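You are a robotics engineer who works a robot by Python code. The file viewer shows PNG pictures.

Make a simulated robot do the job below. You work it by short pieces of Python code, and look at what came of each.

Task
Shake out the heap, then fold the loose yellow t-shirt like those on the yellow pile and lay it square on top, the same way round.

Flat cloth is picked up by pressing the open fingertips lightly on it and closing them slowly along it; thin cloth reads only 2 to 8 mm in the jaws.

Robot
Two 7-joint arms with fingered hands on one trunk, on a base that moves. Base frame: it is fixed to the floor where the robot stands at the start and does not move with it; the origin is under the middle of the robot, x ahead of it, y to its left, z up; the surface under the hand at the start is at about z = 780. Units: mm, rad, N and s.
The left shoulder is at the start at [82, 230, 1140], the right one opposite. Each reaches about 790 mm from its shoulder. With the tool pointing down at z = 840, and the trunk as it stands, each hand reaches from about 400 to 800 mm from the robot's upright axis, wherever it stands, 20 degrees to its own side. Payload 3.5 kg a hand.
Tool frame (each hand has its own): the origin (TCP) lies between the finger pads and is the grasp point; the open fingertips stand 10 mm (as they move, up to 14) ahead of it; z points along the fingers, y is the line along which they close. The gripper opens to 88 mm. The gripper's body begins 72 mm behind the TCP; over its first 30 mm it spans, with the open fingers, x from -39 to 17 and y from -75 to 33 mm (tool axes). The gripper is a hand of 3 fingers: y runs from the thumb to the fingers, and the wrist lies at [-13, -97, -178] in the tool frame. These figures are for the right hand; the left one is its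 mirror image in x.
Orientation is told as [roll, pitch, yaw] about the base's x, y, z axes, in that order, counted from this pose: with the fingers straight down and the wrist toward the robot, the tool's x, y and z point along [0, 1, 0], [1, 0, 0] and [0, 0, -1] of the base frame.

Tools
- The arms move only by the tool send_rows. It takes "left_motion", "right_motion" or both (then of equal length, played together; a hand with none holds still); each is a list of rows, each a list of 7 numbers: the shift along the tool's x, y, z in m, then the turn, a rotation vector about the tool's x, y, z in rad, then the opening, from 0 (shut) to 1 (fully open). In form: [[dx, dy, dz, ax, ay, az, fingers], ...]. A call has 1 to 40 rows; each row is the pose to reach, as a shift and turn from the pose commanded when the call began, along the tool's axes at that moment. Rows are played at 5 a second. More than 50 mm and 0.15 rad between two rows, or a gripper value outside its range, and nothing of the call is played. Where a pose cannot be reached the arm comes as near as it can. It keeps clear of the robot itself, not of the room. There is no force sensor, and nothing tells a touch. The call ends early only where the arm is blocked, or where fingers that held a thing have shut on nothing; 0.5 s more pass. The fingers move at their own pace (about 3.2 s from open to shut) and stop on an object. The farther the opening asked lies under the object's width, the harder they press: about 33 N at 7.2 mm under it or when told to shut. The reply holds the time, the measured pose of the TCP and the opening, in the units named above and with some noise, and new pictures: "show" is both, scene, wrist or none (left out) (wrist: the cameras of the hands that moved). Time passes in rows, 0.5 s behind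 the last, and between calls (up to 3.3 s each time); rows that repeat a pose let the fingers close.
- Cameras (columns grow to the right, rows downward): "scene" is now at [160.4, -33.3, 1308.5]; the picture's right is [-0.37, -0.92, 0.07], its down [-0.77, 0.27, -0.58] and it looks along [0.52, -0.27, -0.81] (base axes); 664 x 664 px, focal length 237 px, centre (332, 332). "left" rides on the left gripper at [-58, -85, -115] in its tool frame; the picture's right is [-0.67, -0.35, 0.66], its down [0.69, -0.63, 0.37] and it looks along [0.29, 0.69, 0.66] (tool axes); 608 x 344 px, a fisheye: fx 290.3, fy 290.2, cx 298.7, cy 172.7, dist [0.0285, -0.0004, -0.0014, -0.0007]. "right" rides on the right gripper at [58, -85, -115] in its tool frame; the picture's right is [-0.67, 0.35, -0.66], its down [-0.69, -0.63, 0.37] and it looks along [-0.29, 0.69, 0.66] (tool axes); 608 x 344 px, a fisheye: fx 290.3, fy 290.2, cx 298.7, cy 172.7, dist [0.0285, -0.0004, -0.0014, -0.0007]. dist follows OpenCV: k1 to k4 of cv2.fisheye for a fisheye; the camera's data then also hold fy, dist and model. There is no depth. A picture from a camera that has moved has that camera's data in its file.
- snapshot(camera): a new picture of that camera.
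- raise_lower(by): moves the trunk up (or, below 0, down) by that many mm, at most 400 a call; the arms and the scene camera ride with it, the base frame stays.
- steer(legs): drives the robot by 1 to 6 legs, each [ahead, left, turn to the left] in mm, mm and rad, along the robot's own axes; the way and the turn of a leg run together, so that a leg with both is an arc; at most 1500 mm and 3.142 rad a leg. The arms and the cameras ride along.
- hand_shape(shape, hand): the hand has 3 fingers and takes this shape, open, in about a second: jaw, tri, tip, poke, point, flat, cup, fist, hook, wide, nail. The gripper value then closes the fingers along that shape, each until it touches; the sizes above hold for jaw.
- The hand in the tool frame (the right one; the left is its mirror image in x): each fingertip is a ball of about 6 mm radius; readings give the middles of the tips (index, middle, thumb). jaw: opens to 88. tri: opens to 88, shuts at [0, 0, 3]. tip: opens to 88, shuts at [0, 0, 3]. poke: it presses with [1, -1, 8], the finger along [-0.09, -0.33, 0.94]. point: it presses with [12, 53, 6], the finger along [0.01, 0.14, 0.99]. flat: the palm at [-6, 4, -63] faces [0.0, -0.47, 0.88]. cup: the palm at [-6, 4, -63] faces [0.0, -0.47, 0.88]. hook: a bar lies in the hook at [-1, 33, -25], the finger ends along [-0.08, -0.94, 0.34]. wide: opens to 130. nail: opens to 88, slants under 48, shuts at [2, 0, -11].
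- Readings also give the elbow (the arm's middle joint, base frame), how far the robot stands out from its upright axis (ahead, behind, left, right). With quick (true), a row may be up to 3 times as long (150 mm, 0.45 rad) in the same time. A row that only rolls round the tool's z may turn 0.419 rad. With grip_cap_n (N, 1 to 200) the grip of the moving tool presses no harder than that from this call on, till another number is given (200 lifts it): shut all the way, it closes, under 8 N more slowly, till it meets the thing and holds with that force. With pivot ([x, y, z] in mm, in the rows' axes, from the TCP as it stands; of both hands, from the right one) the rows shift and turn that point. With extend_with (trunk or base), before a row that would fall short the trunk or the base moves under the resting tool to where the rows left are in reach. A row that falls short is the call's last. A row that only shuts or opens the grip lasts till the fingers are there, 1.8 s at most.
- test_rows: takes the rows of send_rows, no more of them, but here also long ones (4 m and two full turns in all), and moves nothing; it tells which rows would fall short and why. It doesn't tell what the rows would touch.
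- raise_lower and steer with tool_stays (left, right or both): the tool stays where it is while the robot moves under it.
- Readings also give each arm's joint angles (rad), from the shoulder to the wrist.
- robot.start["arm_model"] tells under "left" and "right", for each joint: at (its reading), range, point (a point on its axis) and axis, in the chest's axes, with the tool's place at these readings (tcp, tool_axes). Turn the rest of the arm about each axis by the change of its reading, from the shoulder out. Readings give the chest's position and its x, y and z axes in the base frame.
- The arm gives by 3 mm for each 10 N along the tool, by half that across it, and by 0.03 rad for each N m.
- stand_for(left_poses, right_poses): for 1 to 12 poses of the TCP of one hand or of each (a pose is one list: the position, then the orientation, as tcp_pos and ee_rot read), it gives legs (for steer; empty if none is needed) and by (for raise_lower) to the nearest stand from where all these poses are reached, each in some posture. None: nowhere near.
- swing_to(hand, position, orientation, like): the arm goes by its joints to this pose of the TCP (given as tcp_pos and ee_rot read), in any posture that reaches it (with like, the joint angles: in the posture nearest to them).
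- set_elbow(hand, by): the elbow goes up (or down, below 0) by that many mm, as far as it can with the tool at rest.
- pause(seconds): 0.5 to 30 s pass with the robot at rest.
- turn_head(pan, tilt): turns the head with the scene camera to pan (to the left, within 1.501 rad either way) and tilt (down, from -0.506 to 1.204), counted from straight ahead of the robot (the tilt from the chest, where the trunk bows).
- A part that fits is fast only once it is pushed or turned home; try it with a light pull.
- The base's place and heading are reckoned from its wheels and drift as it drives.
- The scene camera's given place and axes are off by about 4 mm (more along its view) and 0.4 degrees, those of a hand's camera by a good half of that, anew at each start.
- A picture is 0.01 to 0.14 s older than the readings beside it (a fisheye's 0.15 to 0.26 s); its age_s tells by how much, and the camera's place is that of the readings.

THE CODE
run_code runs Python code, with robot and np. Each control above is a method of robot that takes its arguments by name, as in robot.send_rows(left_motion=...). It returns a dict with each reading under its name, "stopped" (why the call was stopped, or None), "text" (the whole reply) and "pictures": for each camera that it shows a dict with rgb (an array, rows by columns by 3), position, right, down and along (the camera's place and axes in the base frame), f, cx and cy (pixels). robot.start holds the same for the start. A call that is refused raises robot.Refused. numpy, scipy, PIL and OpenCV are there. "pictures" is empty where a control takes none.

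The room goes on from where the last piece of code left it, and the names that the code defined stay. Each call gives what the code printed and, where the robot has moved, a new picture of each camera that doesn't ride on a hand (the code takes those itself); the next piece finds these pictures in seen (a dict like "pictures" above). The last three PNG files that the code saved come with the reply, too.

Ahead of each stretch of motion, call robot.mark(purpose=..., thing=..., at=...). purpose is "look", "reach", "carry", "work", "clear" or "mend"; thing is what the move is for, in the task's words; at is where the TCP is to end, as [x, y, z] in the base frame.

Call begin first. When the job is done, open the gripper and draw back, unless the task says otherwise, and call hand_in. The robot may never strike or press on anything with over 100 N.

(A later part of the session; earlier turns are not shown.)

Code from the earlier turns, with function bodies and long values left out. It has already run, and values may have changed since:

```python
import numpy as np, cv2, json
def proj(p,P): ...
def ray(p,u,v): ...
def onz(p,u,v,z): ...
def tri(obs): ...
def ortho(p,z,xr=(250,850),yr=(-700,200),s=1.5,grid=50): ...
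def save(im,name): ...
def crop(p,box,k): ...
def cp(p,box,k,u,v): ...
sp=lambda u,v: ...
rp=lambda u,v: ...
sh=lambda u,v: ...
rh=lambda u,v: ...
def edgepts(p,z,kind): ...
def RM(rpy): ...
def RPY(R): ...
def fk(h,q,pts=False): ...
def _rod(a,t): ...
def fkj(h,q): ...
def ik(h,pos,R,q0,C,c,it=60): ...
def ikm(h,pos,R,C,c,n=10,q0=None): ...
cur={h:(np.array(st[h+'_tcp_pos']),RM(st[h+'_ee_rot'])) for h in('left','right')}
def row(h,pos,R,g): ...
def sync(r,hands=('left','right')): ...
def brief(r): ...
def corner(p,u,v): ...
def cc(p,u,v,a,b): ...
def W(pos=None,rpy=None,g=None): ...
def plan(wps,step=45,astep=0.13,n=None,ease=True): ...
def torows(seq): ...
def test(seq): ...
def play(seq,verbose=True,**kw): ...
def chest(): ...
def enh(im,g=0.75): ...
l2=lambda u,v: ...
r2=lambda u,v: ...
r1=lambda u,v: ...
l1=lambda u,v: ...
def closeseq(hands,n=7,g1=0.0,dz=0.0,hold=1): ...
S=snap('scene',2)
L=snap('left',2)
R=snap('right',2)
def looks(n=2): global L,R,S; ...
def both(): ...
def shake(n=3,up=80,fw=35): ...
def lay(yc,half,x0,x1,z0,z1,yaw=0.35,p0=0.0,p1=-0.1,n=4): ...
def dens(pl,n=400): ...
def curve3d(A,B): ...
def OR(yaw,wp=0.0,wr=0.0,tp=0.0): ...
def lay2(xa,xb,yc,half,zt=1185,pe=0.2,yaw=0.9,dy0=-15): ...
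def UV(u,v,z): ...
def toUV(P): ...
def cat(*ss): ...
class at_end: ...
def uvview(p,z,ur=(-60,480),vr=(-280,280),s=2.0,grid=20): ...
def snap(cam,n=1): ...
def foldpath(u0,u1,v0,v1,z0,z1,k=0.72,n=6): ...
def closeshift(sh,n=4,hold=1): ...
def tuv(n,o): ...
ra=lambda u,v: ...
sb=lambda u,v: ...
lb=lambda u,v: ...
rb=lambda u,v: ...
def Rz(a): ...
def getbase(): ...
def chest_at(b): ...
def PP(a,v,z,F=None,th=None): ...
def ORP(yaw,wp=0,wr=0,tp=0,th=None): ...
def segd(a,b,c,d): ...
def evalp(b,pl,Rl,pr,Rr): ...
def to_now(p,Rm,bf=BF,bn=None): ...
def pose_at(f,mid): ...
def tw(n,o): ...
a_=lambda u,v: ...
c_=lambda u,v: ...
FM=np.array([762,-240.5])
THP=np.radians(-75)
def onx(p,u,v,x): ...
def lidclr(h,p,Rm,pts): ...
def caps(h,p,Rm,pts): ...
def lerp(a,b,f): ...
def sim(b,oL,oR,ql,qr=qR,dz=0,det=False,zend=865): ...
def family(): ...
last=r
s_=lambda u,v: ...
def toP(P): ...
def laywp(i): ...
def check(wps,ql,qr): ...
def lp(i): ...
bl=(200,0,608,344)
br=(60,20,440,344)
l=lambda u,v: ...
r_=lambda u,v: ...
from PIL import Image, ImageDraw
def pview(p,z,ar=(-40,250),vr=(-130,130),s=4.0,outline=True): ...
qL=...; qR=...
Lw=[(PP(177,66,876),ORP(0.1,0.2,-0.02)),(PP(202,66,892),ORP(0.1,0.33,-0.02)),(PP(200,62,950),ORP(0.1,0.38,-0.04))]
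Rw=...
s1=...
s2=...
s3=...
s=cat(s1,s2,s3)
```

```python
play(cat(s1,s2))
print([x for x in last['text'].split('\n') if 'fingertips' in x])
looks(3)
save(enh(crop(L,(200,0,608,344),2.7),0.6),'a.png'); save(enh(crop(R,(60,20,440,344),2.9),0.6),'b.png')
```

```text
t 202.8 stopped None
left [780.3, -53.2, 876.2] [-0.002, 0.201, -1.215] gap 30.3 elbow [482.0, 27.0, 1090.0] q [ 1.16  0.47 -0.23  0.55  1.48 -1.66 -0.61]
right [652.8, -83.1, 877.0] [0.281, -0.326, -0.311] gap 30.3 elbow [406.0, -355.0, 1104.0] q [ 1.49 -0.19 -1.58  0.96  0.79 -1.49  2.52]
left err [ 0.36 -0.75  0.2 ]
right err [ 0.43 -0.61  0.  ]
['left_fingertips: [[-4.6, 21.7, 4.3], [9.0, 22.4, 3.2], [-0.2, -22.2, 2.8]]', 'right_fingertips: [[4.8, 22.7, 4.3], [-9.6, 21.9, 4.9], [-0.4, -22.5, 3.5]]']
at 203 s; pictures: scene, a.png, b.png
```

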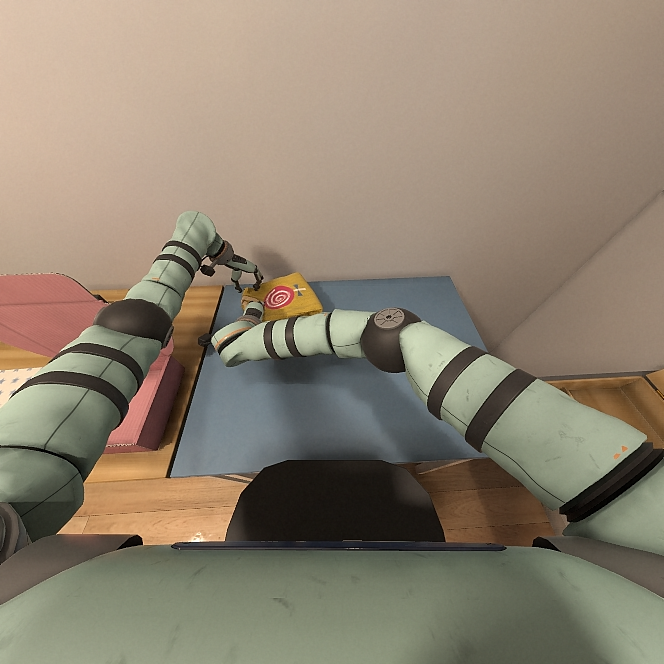

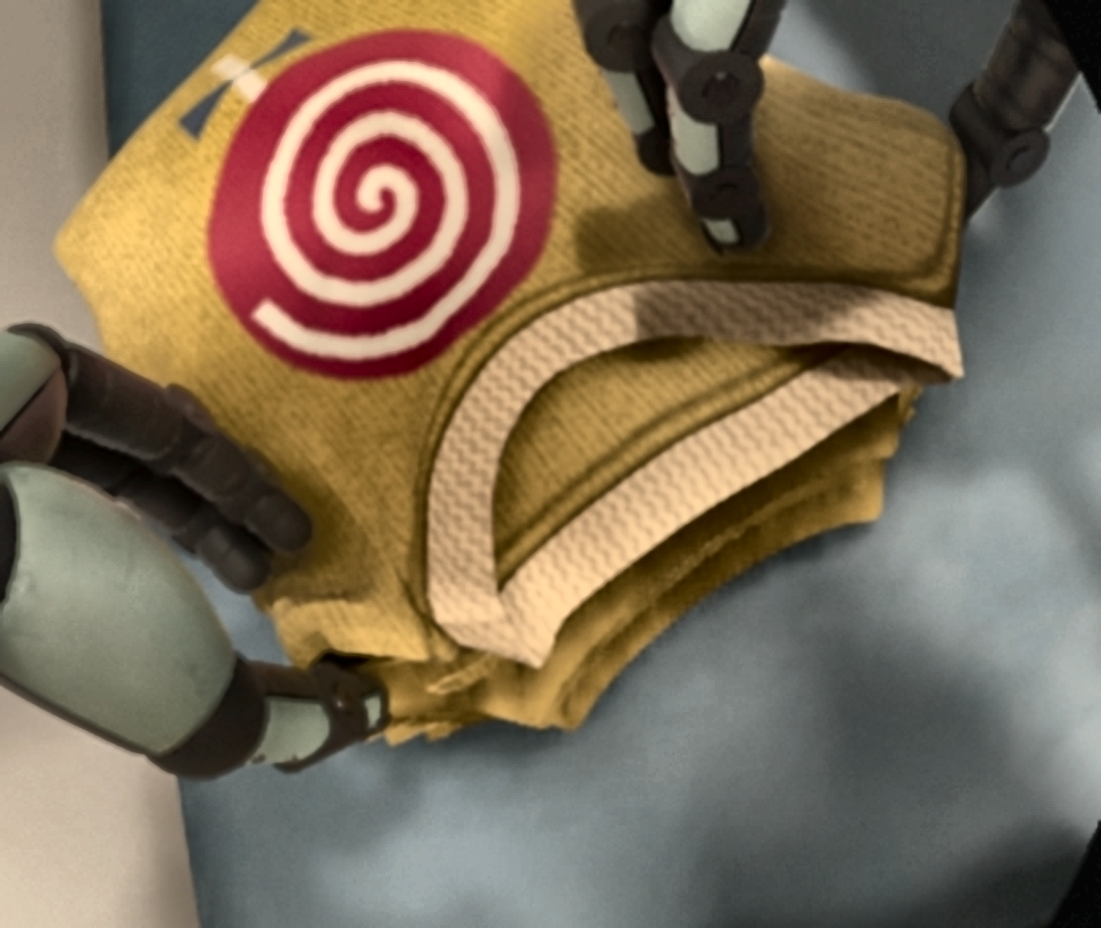

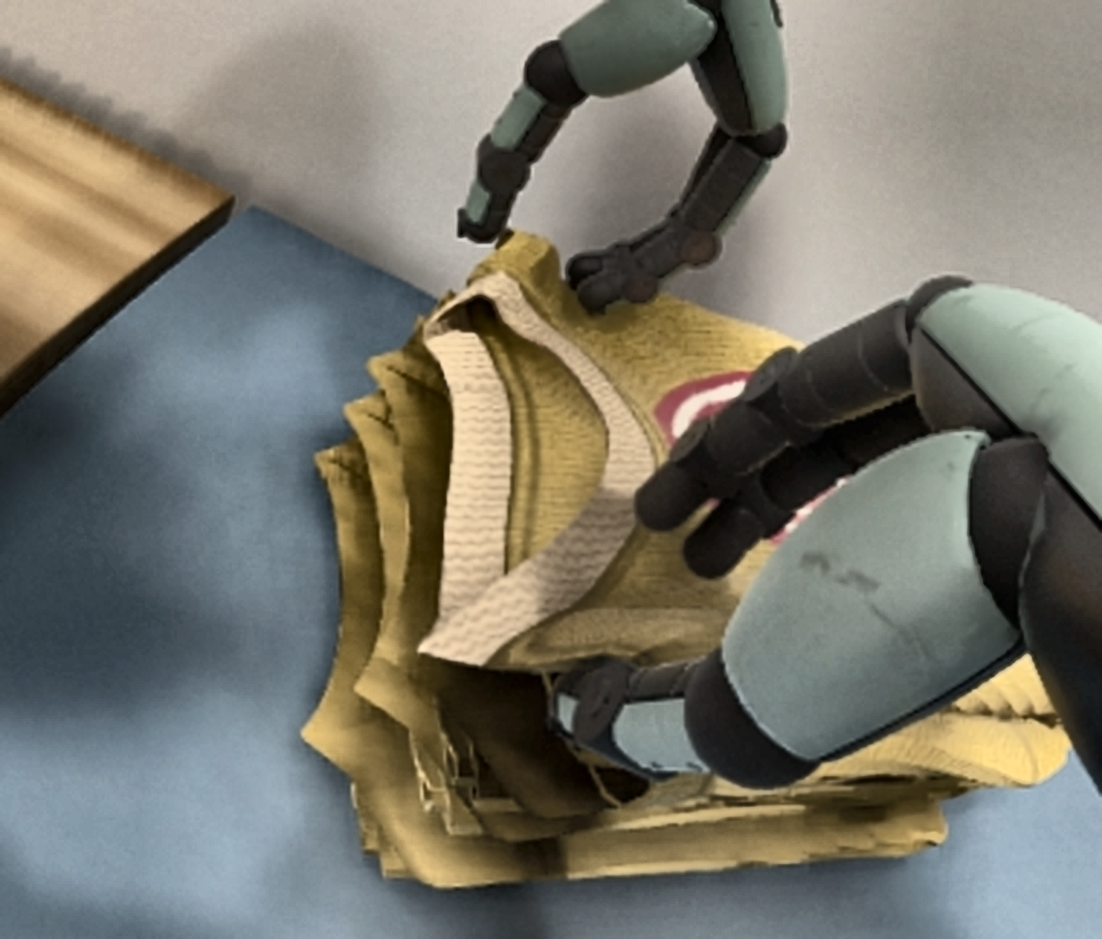

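```python
Lw2=[(PP(190,66,895),ORP(0.1,0.28,-0.02)),(PP(190,60,955),ORP(0.1,0.33,-0.04))]
Rw2=[(PP(188,-86,888),ORP(1.08,0.2,0.22,-0.2)),(PP(165,-118,955),ORP(1.15,0.2,0.15,-0.2))]
qL=np.array(last['left_joint angles']); qR=np.array(last['right_joint angles'])
check(list(zip(Lw2,Rw2)),qL,qR)
s=plan({'left':[W(*Lw2[0],0.45),W(*Lw2[1],0.8)],'right':[W(*Rw2[0],0.45),W(*Rw2[1],0.8)]},step=18)
if test(s):
    play(s)
    looks(4)
    save(enh(crop(L,(200,0,608,344),2.7),0.6),'a.png'); save(enh(crop(R,(60,20,440,344),2.9),0.6),'b.png'); save(pview(L,867),'c.png')
```

```text
[190.  66. 895.] lid 43 arms 60 [ 1.19  0.49 -0.26  0.57  1.47 -1.75 -0.53] [ 486.   32. 1097.] [ 772.    5. 1093.] R elb 1.12
[190.  60. 955.] lid 67 arms 44 [ 1.24  0.52 -0.25  0.69  1.55 -1.99 -0.32] [ 490.   36. 1115.] [ 772.   -5. 1155.] R elb 1.49
TEST 6 rows: every row is in reach
left fingertips at the last pose, as now bent (base frame): [[773.0, -63.0, 944.0], [786.0, -59.0, 945.0], [763.0, -22.0, 960.0]]
right fingertips at the last pose, as now bent (base frame): [[628.0, -112.0, 958.0], [626.0, -125.0, 955.0], [585.0, -108.0, 947.0]]
t 204.5 stopped None
left [770.7, -42.8, 955.1] [-0.009, 0.33, -1.216] gap 72.4 elbow [487.0, 37.0, 1114.0] q [ 1.22  0.52 -0.25  0.72  1.57 -2.   -0.29]
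right [605.8, -112.4, 955.7] [0.253, -0.255, -0.199] gap 72.0 elbow [440.0, -424.0, 1150.0] q [ 1.57  0.09 -1.46  1.5   1.02 -1.76  2.55]
left err [-0.08 -1.36  0.1 ]
right err [ 0.48 -0.74  0.7 ]
at 204 s; pictures: scene, a.png, b.png, c.png
```

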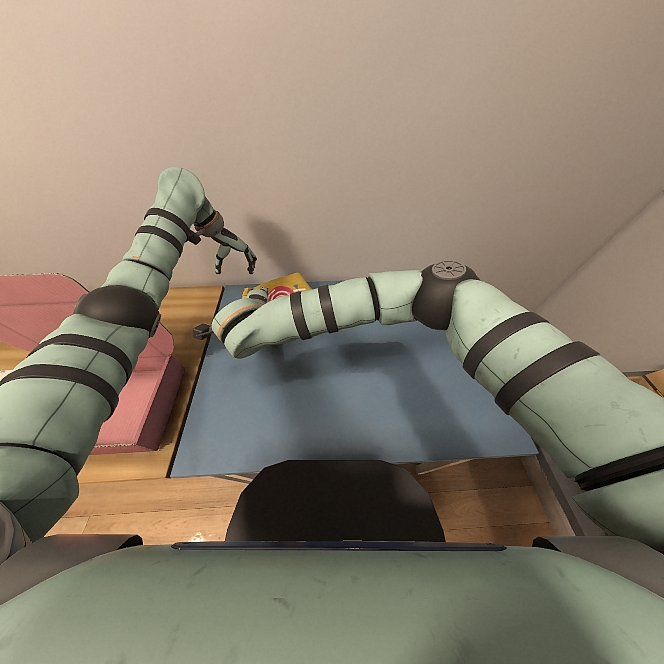

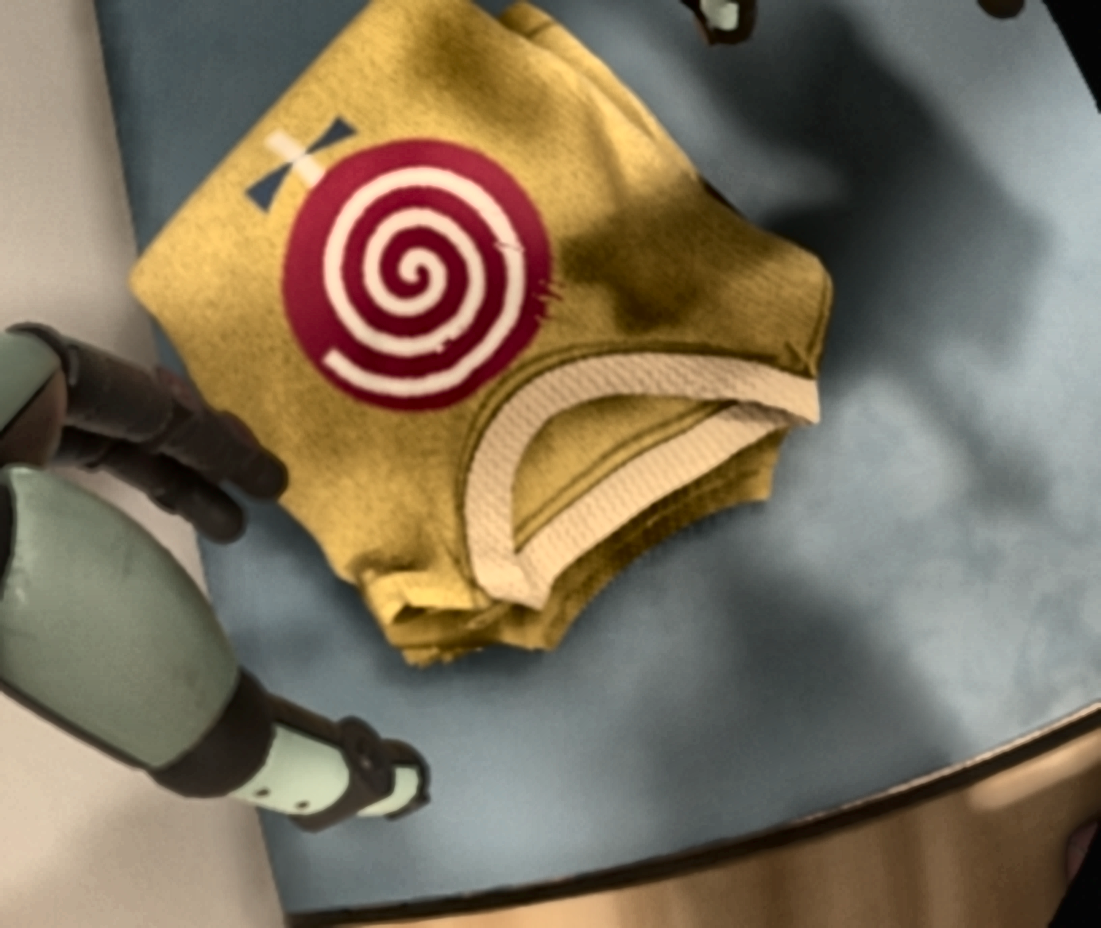

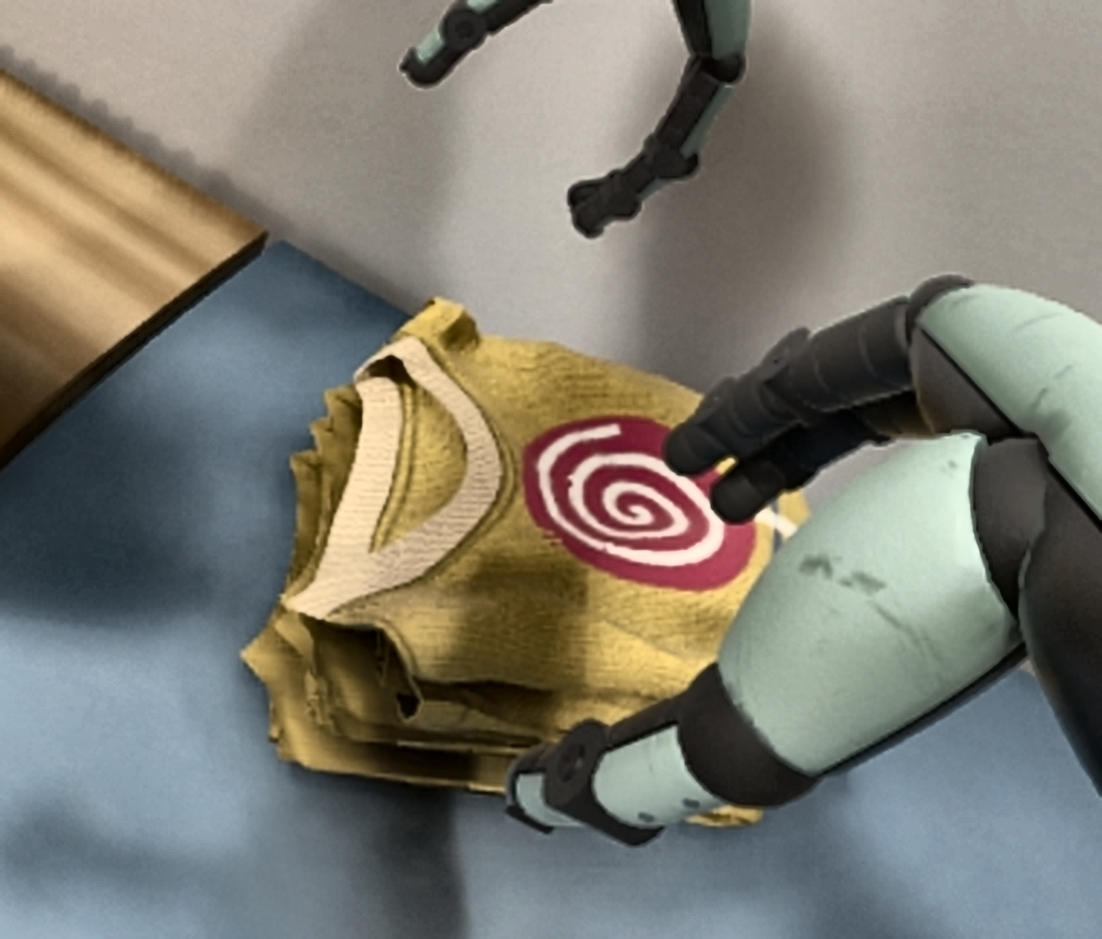

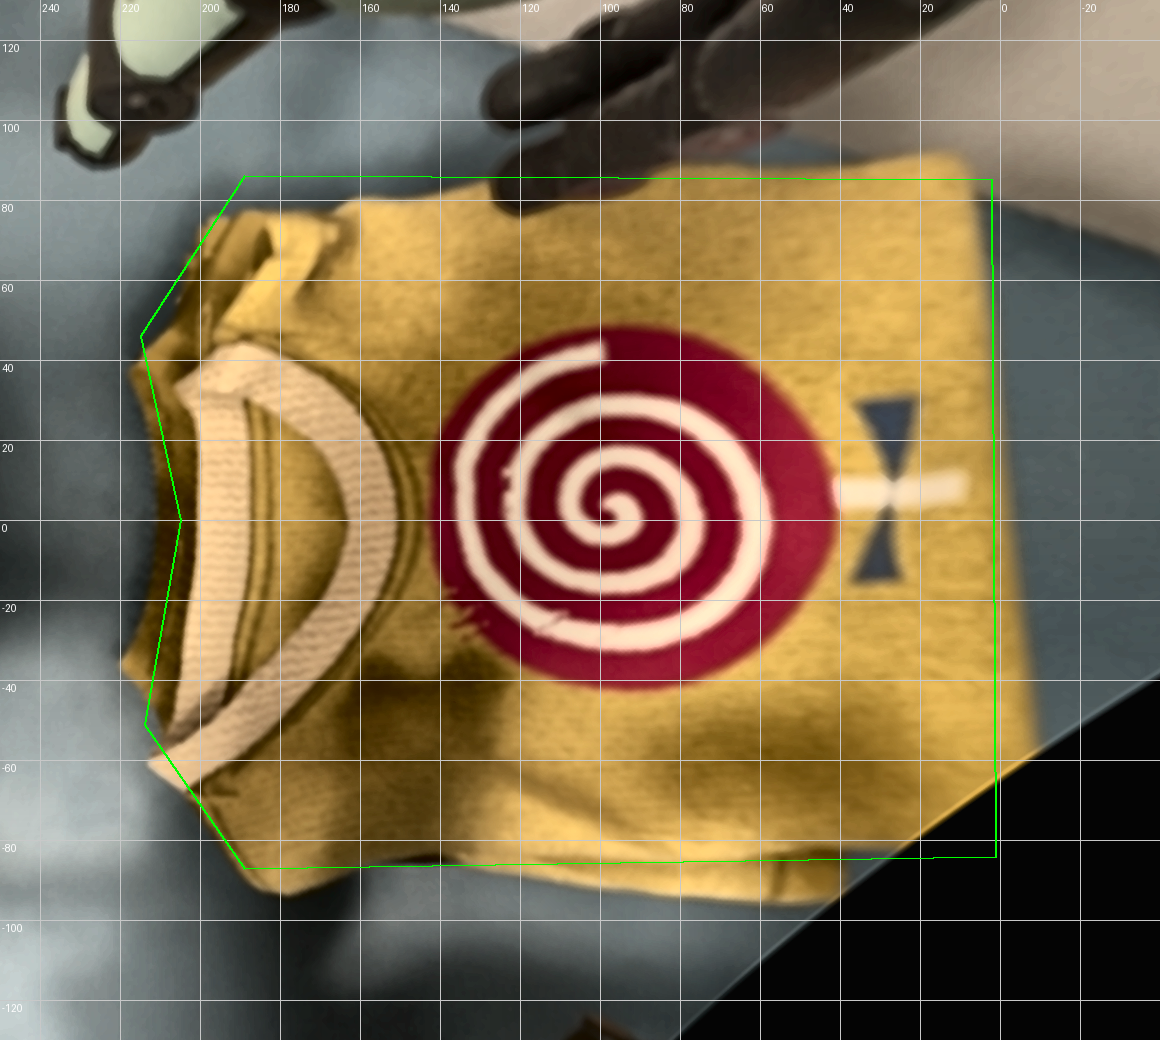

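```python
l=lambda u,v:cp(L,bl,2.7,u,v); r_=lambda u,v:cp(R,br,2.9,u,v)
M={}
for n,o in [('spiral',[l(415,268),r_(635,512)]),('spiral end',[l(330,355),r_(618,428)]),('collar far',[l(541,608),r_(360,378)]),('collar near',[l(819,420),r_(285,602)]),
            ('sh far',[l(395,622),r_(437,298)]),('sh near',[l(828,272),r_(415,682)]),('stick base',[l(318,178),r_(762,513)]),('scoop',[l(520,390),r_(500,470)])]:
    M[n]=toP(tw(n,o)); print('   ',M[n])
save(pview(R,868),'a.png'); save(enh(crop(R,(130,100,380,330),4.5),0.55),'b.png')
```

```text
spiral [ 738.2 -144.5  868.2] [[1.4, 2.1], [2.0, 0.1]]
    [ 98.9   1.9 868.2]
spiral end [ 774.  -128.5  873.3] [[1.1, 1.7], [1.5, 0.1]]
    [105.1  40.6 873.3]
collar far [741.9 -31.8 859.2] [[1.0, 1.7], [1.4, 0.5]]
    [206.7  34.6 859.2]
collar near [644.2 -49.8 854.1] [[2.0, 3.0], [3.3, 0.9]]
    [214.7 -64.4 854.1]
sh far [778.6 -41.3 881.9] [[0.9, 1.6], [1.2, 0.4]]
    [188.1  67.6 881.9]
sh near [626.5 -87.  871.3] [[-0.5, -0.7], [-0.8, -0.1]]
    [183.4 -91.2 871.3]
stick base [ 754.  -188.6  882.6] [[-0.5, -0.8], [-0.8, 0.1]]
    [ 52.2   5.7 882.6]
scoop [723.1 -91.9 868.7] [[1.6, 2.4], [2.2, 0.3]]
    [153.6   0.9 868.7]
at 204 s; pictures: a.png, b.png
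```

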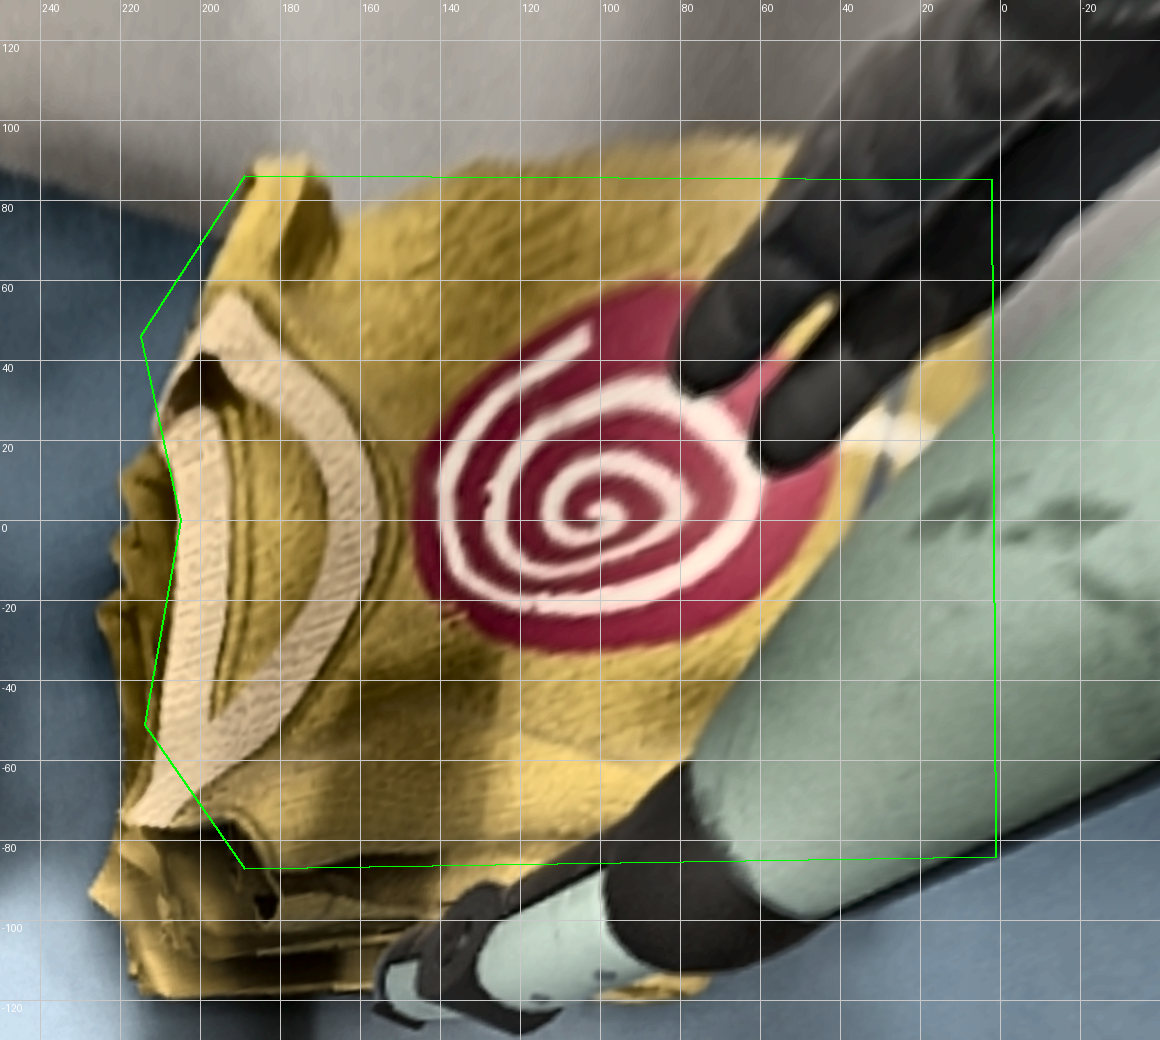

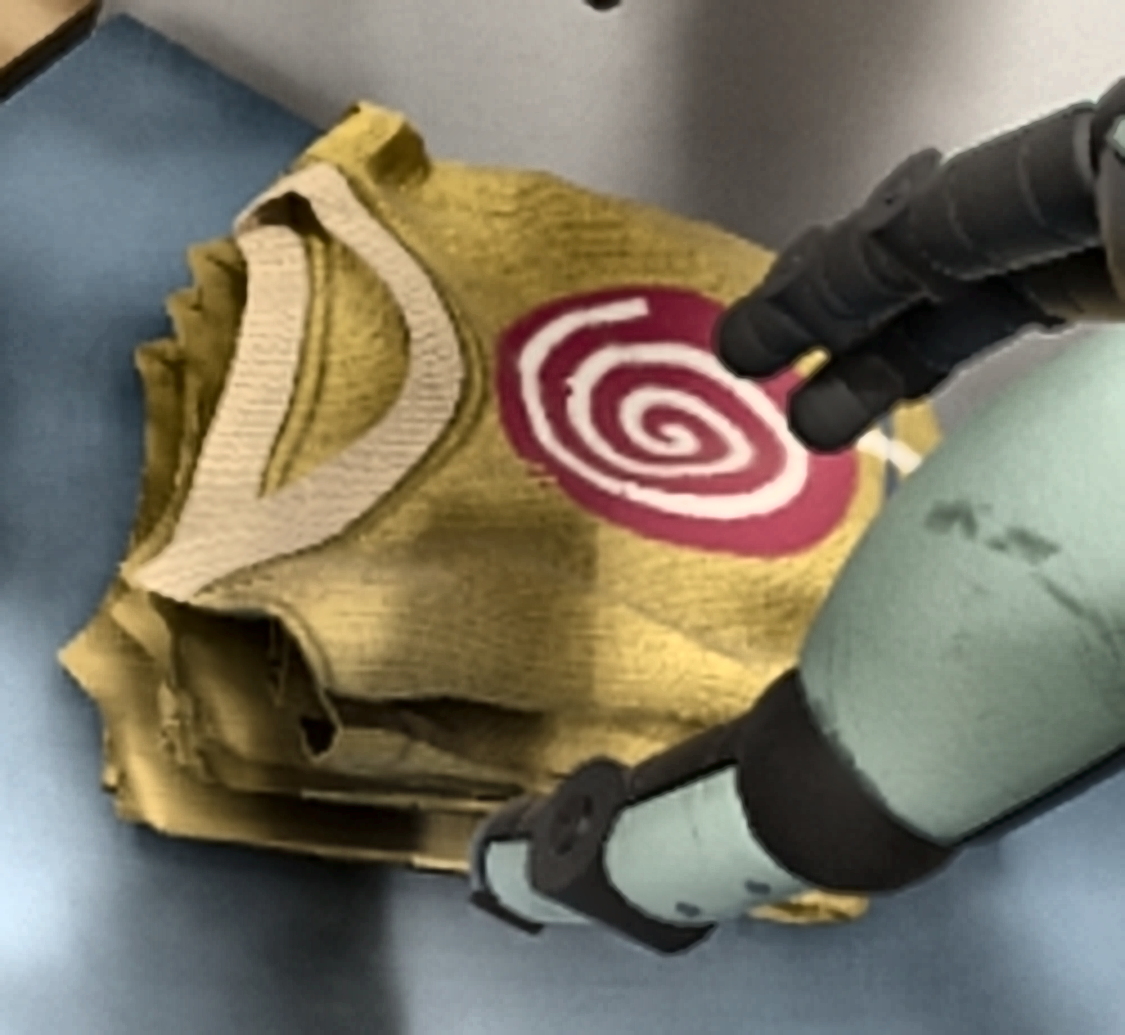

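```python
C0,c0=chest(); qL=np.array(last['left_joint angles']); qR=np.array(last['right_joint angles'])
Lw=[(np.array([725,-55,1015.]),RM([0,0.25,-1.05])),(np.array([650,-70,1060.]),RM([0,0.1,-0.75]))]
Rw=[(np.array([575,-230,1000.]),RM([0.2,-0.2,-0.1])),(np.array([540,-400,1020.]),RM([0.1,-0.15,0.1]))]
check(list(zip(Lw,Rw)),qL,qR)
s=plan({'left':[W(*w,1.0) for w in Lw],'right':[W(*w,1.0) for w in Rw]},step=40)
ok=test(s)
```

```text
[ 188.8   12.3 1015. ] lid 55 arms 170 [ 1.07  0.62 -0.2   1.24  1.78 -2.22  0.24] [ 469.   82. 1084.] [ 711.   -5. 1211.] R elb 2.01
[ 193.7  -64.1 1060. ] lid 65 arms 287 [ 0.89  0.78 -0.18  1.81  1.86 -2.18  0.83] [ 433.  141. 1066.] [ 601.   -7. 1247.] R elb 2.36
TEST 8 rows: every row is in reach
left fingertips at the last pose, as now bent (base frame): [[676.0, -103.0, 1052.0], [685.0, -92.0, 1053.0], [620.0, -42.0, 1061.0]]
right fingertips at the last pose, as now bent (base frame): [[580.0, -392.0, 1022.0], [581.0, -406.0, 1021.0], [499.0, -405.0, 1010.0]]
at 204 s; pictures: scene
```

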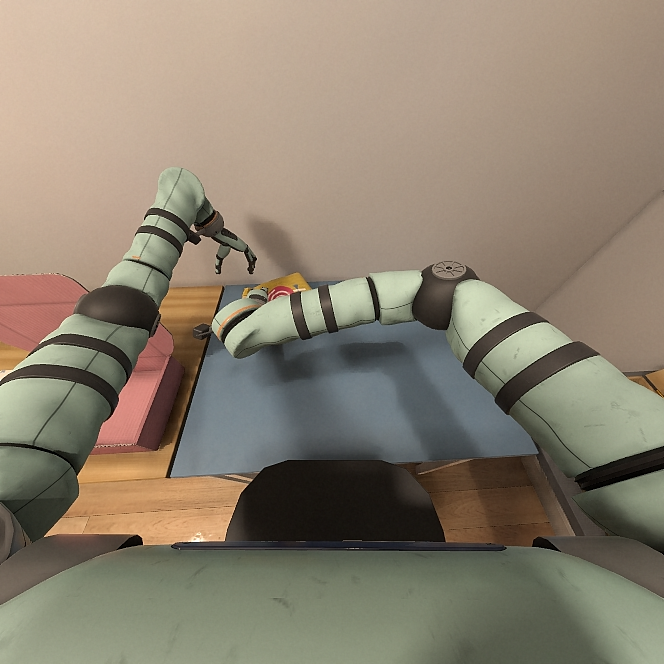

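```python
Lw=[(np.array([730,-70,1015.]),RM([0,0.25,-1.05])),(np.array([665,-100,1070.]),RM([0,0.1,-0.78]))]
check(list(zip(Lw,Rw)),qL,qR)
s=plan({'left':[W(*w,1.0) for w in Lw],'right':[W(*w,1.0) for w in Rw]},step=40)
robot.mark(purpose='clear',thing='yellow t-shirt',at=Lw[-1][0].tolist())
if test(s):
    play(s)
    looks(6)
    save(enh(crop(S,(215,235,365,365),7.5),0.65),'a.png'); save(pview(S,870),'b.png')
    save(np.vstack([enh(crop(L,(0,0,608,344),1.7),0.6),enh(crop(R,(0,0,608,344),1.7),0.6)]),'c.png')
```

```text
[ 173.    13.2 1015. ] lid 59 arms 163 [ 1.1   0.59 -0.22  1.21  1.75 -2.19  0.24] [ 474.   71. 1087.] [ 716.  -20. 1211.] R elb 2.01
[ 160.8  -57.3 1070. ] lid 70 arms 266 [ 0.99  0.71 -0.23  1.73  1.83 -2.19  0.82] [ 452.  114. 1076.] [ 618.  -36. 1257.] R elb 2.36
TEST 8 rows: every row is in reach
left fingertips at the last pose, as now bent (base frame): [[690.0, -133.0, 1062.0], [700.0, -124.0, 1063.0], [635.0, -71.0, 1071.0]]
right fingertips at the last pose, as now bent (base frame): [[580.0, -392.0, 1022.0], [581.0, -406.0, 1021.0], [499.0, -405.0, 1010.0]]
t 206.8 stopped None
left [663.8, -101.6, 1070.5] [0.002, 0.103, -0.782] gap 81.8 elbow [450.0, 121.0, 1085.0] q [ 1.    0.76 -0.26  1.74  1.85 -2.14  0.82]
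right [539.8, -401.8, 1020.0] [0.099, -0.154, 0.101] gap 82.2 elbow [332.0, -716.0, 1222.0] q [ 1.44  1.2  -1.32  2.38  1.15 -1.39  1.92]
left err [-1.2 -1.6  0.5]
right err [-0.2 -1.8  0. ]
at 207 s; pictures: scene, a.png, b.png, c.png
```

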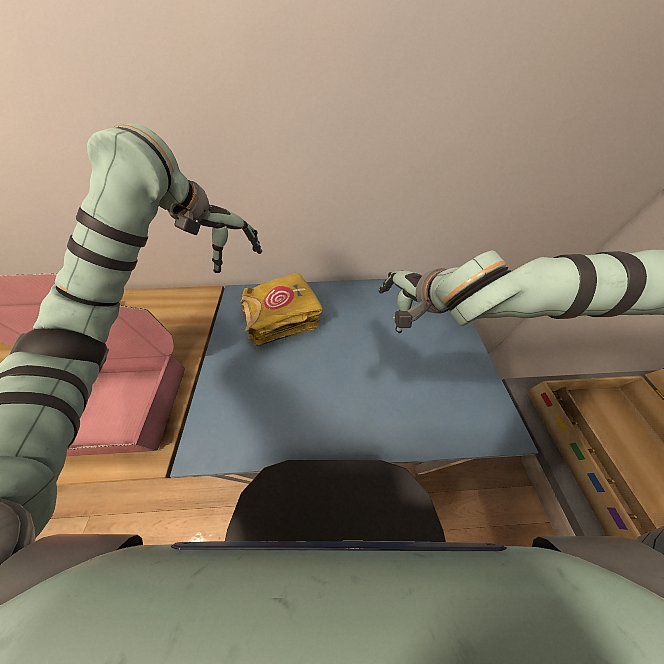

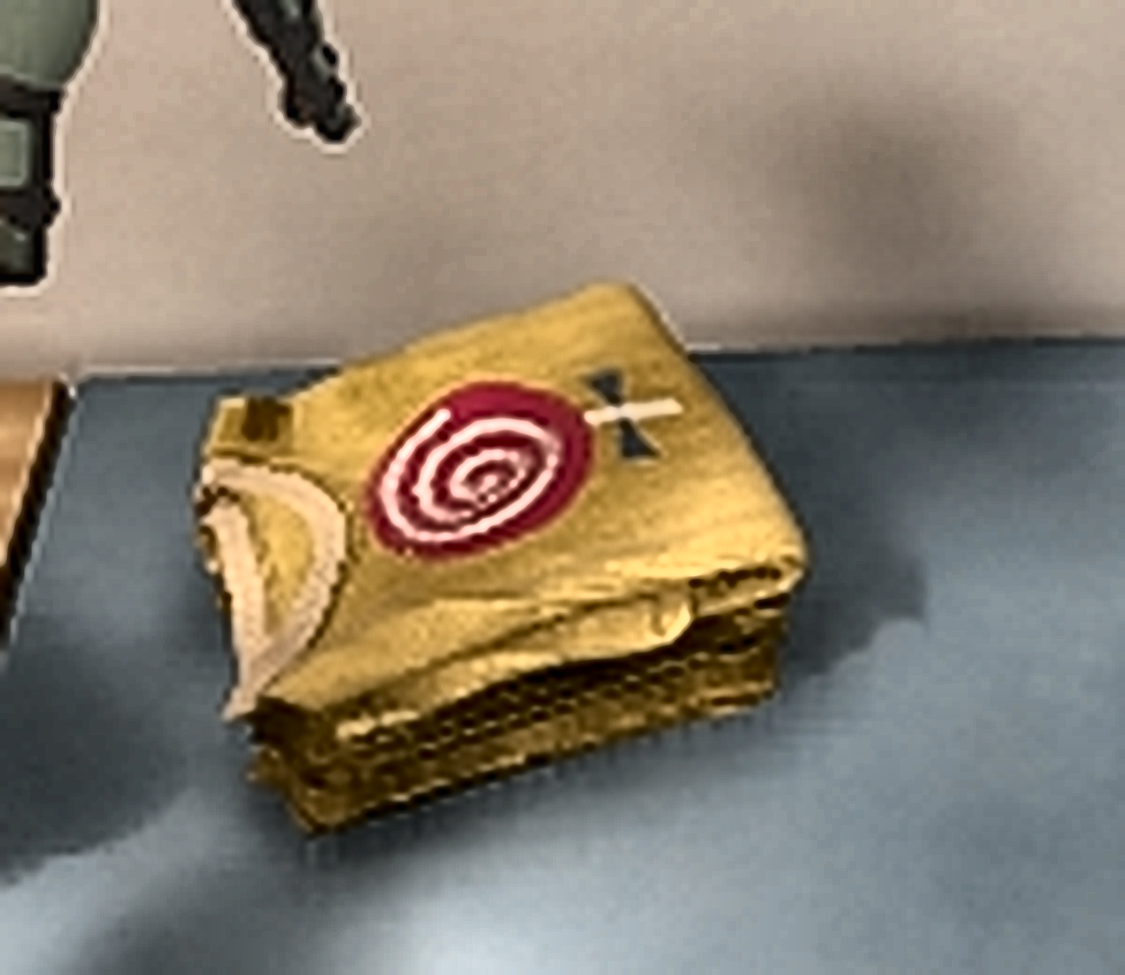

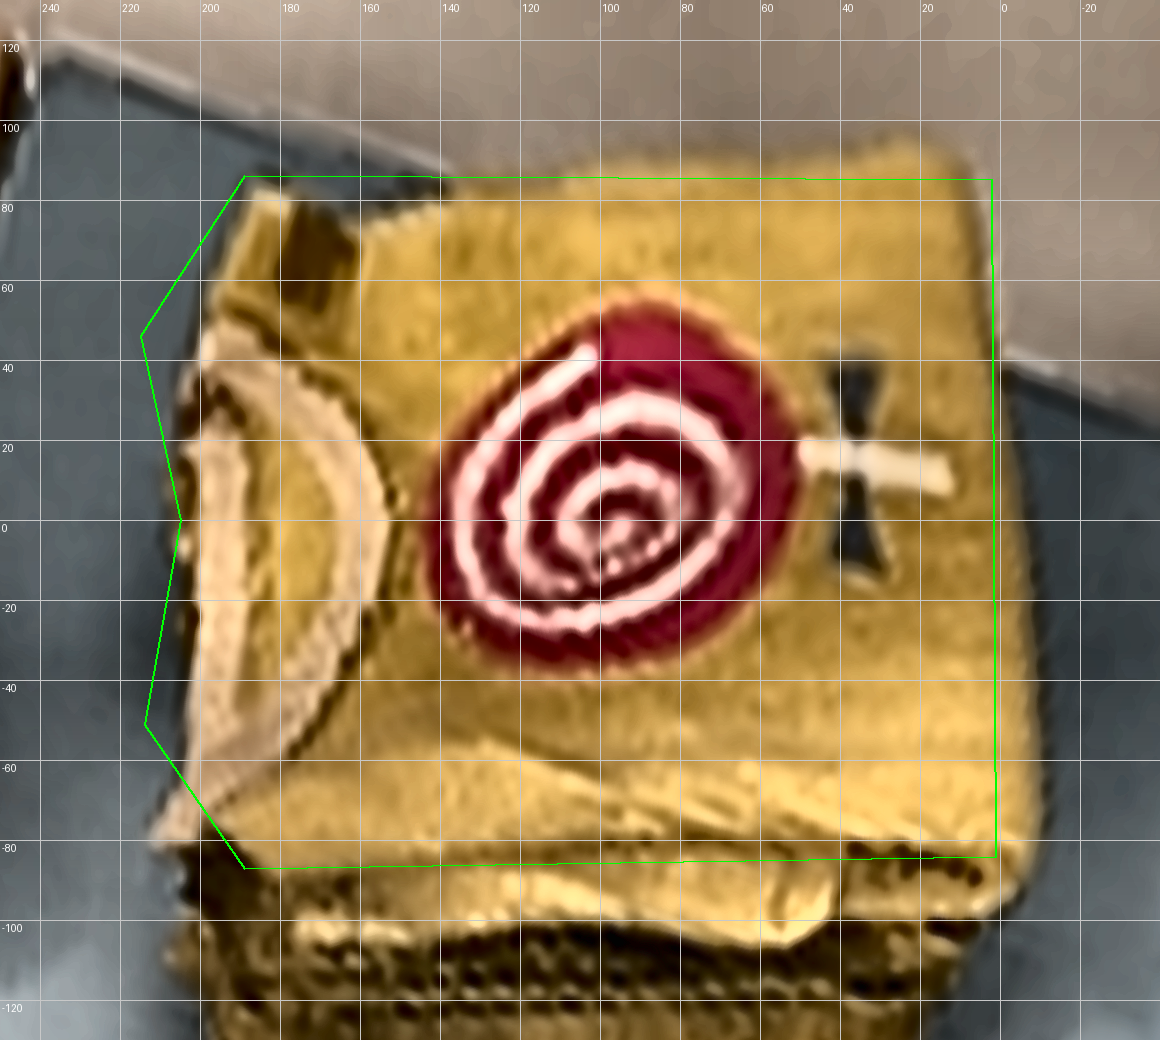

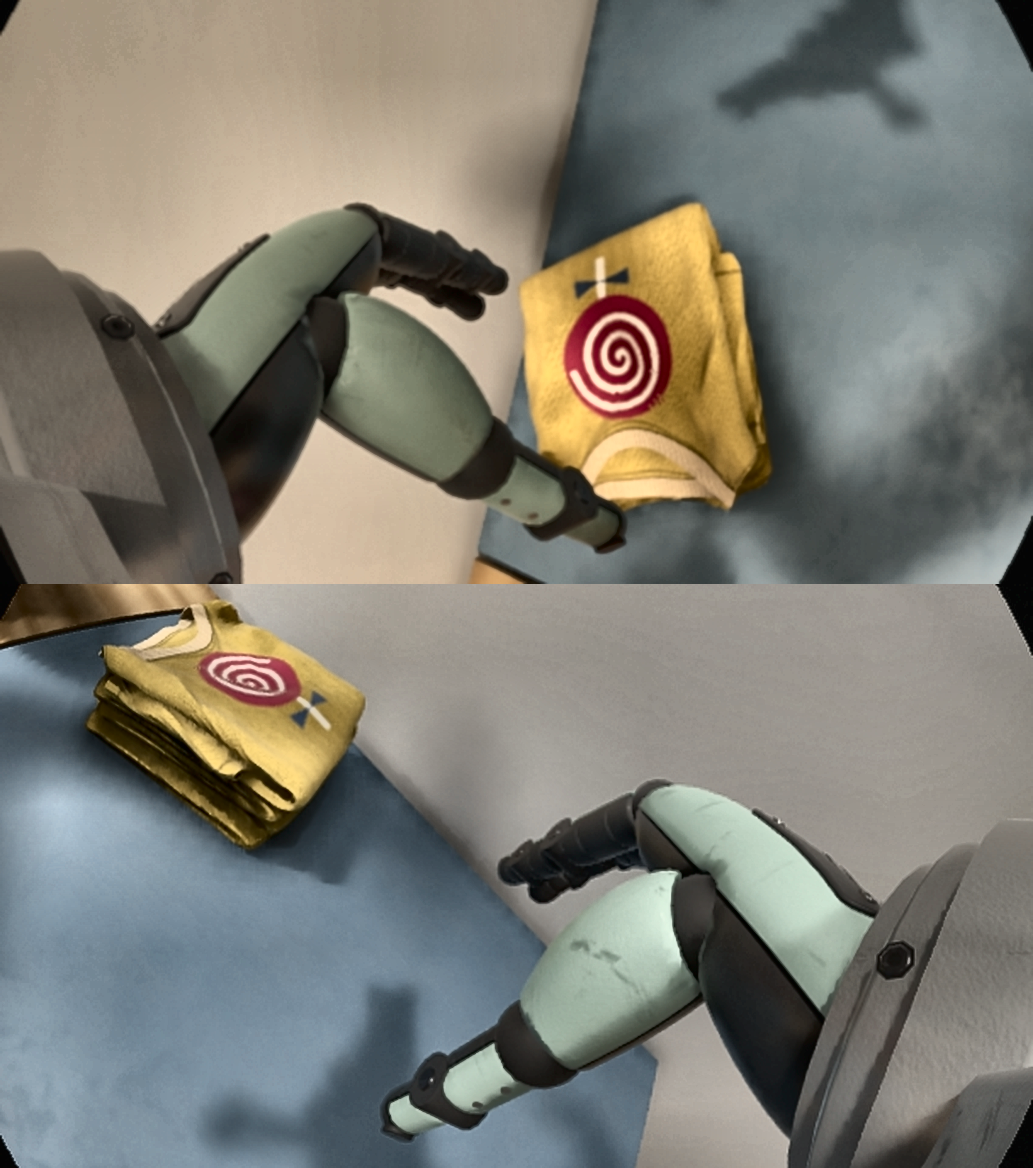

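Request:
hand_in()

```text
Handed in.
```

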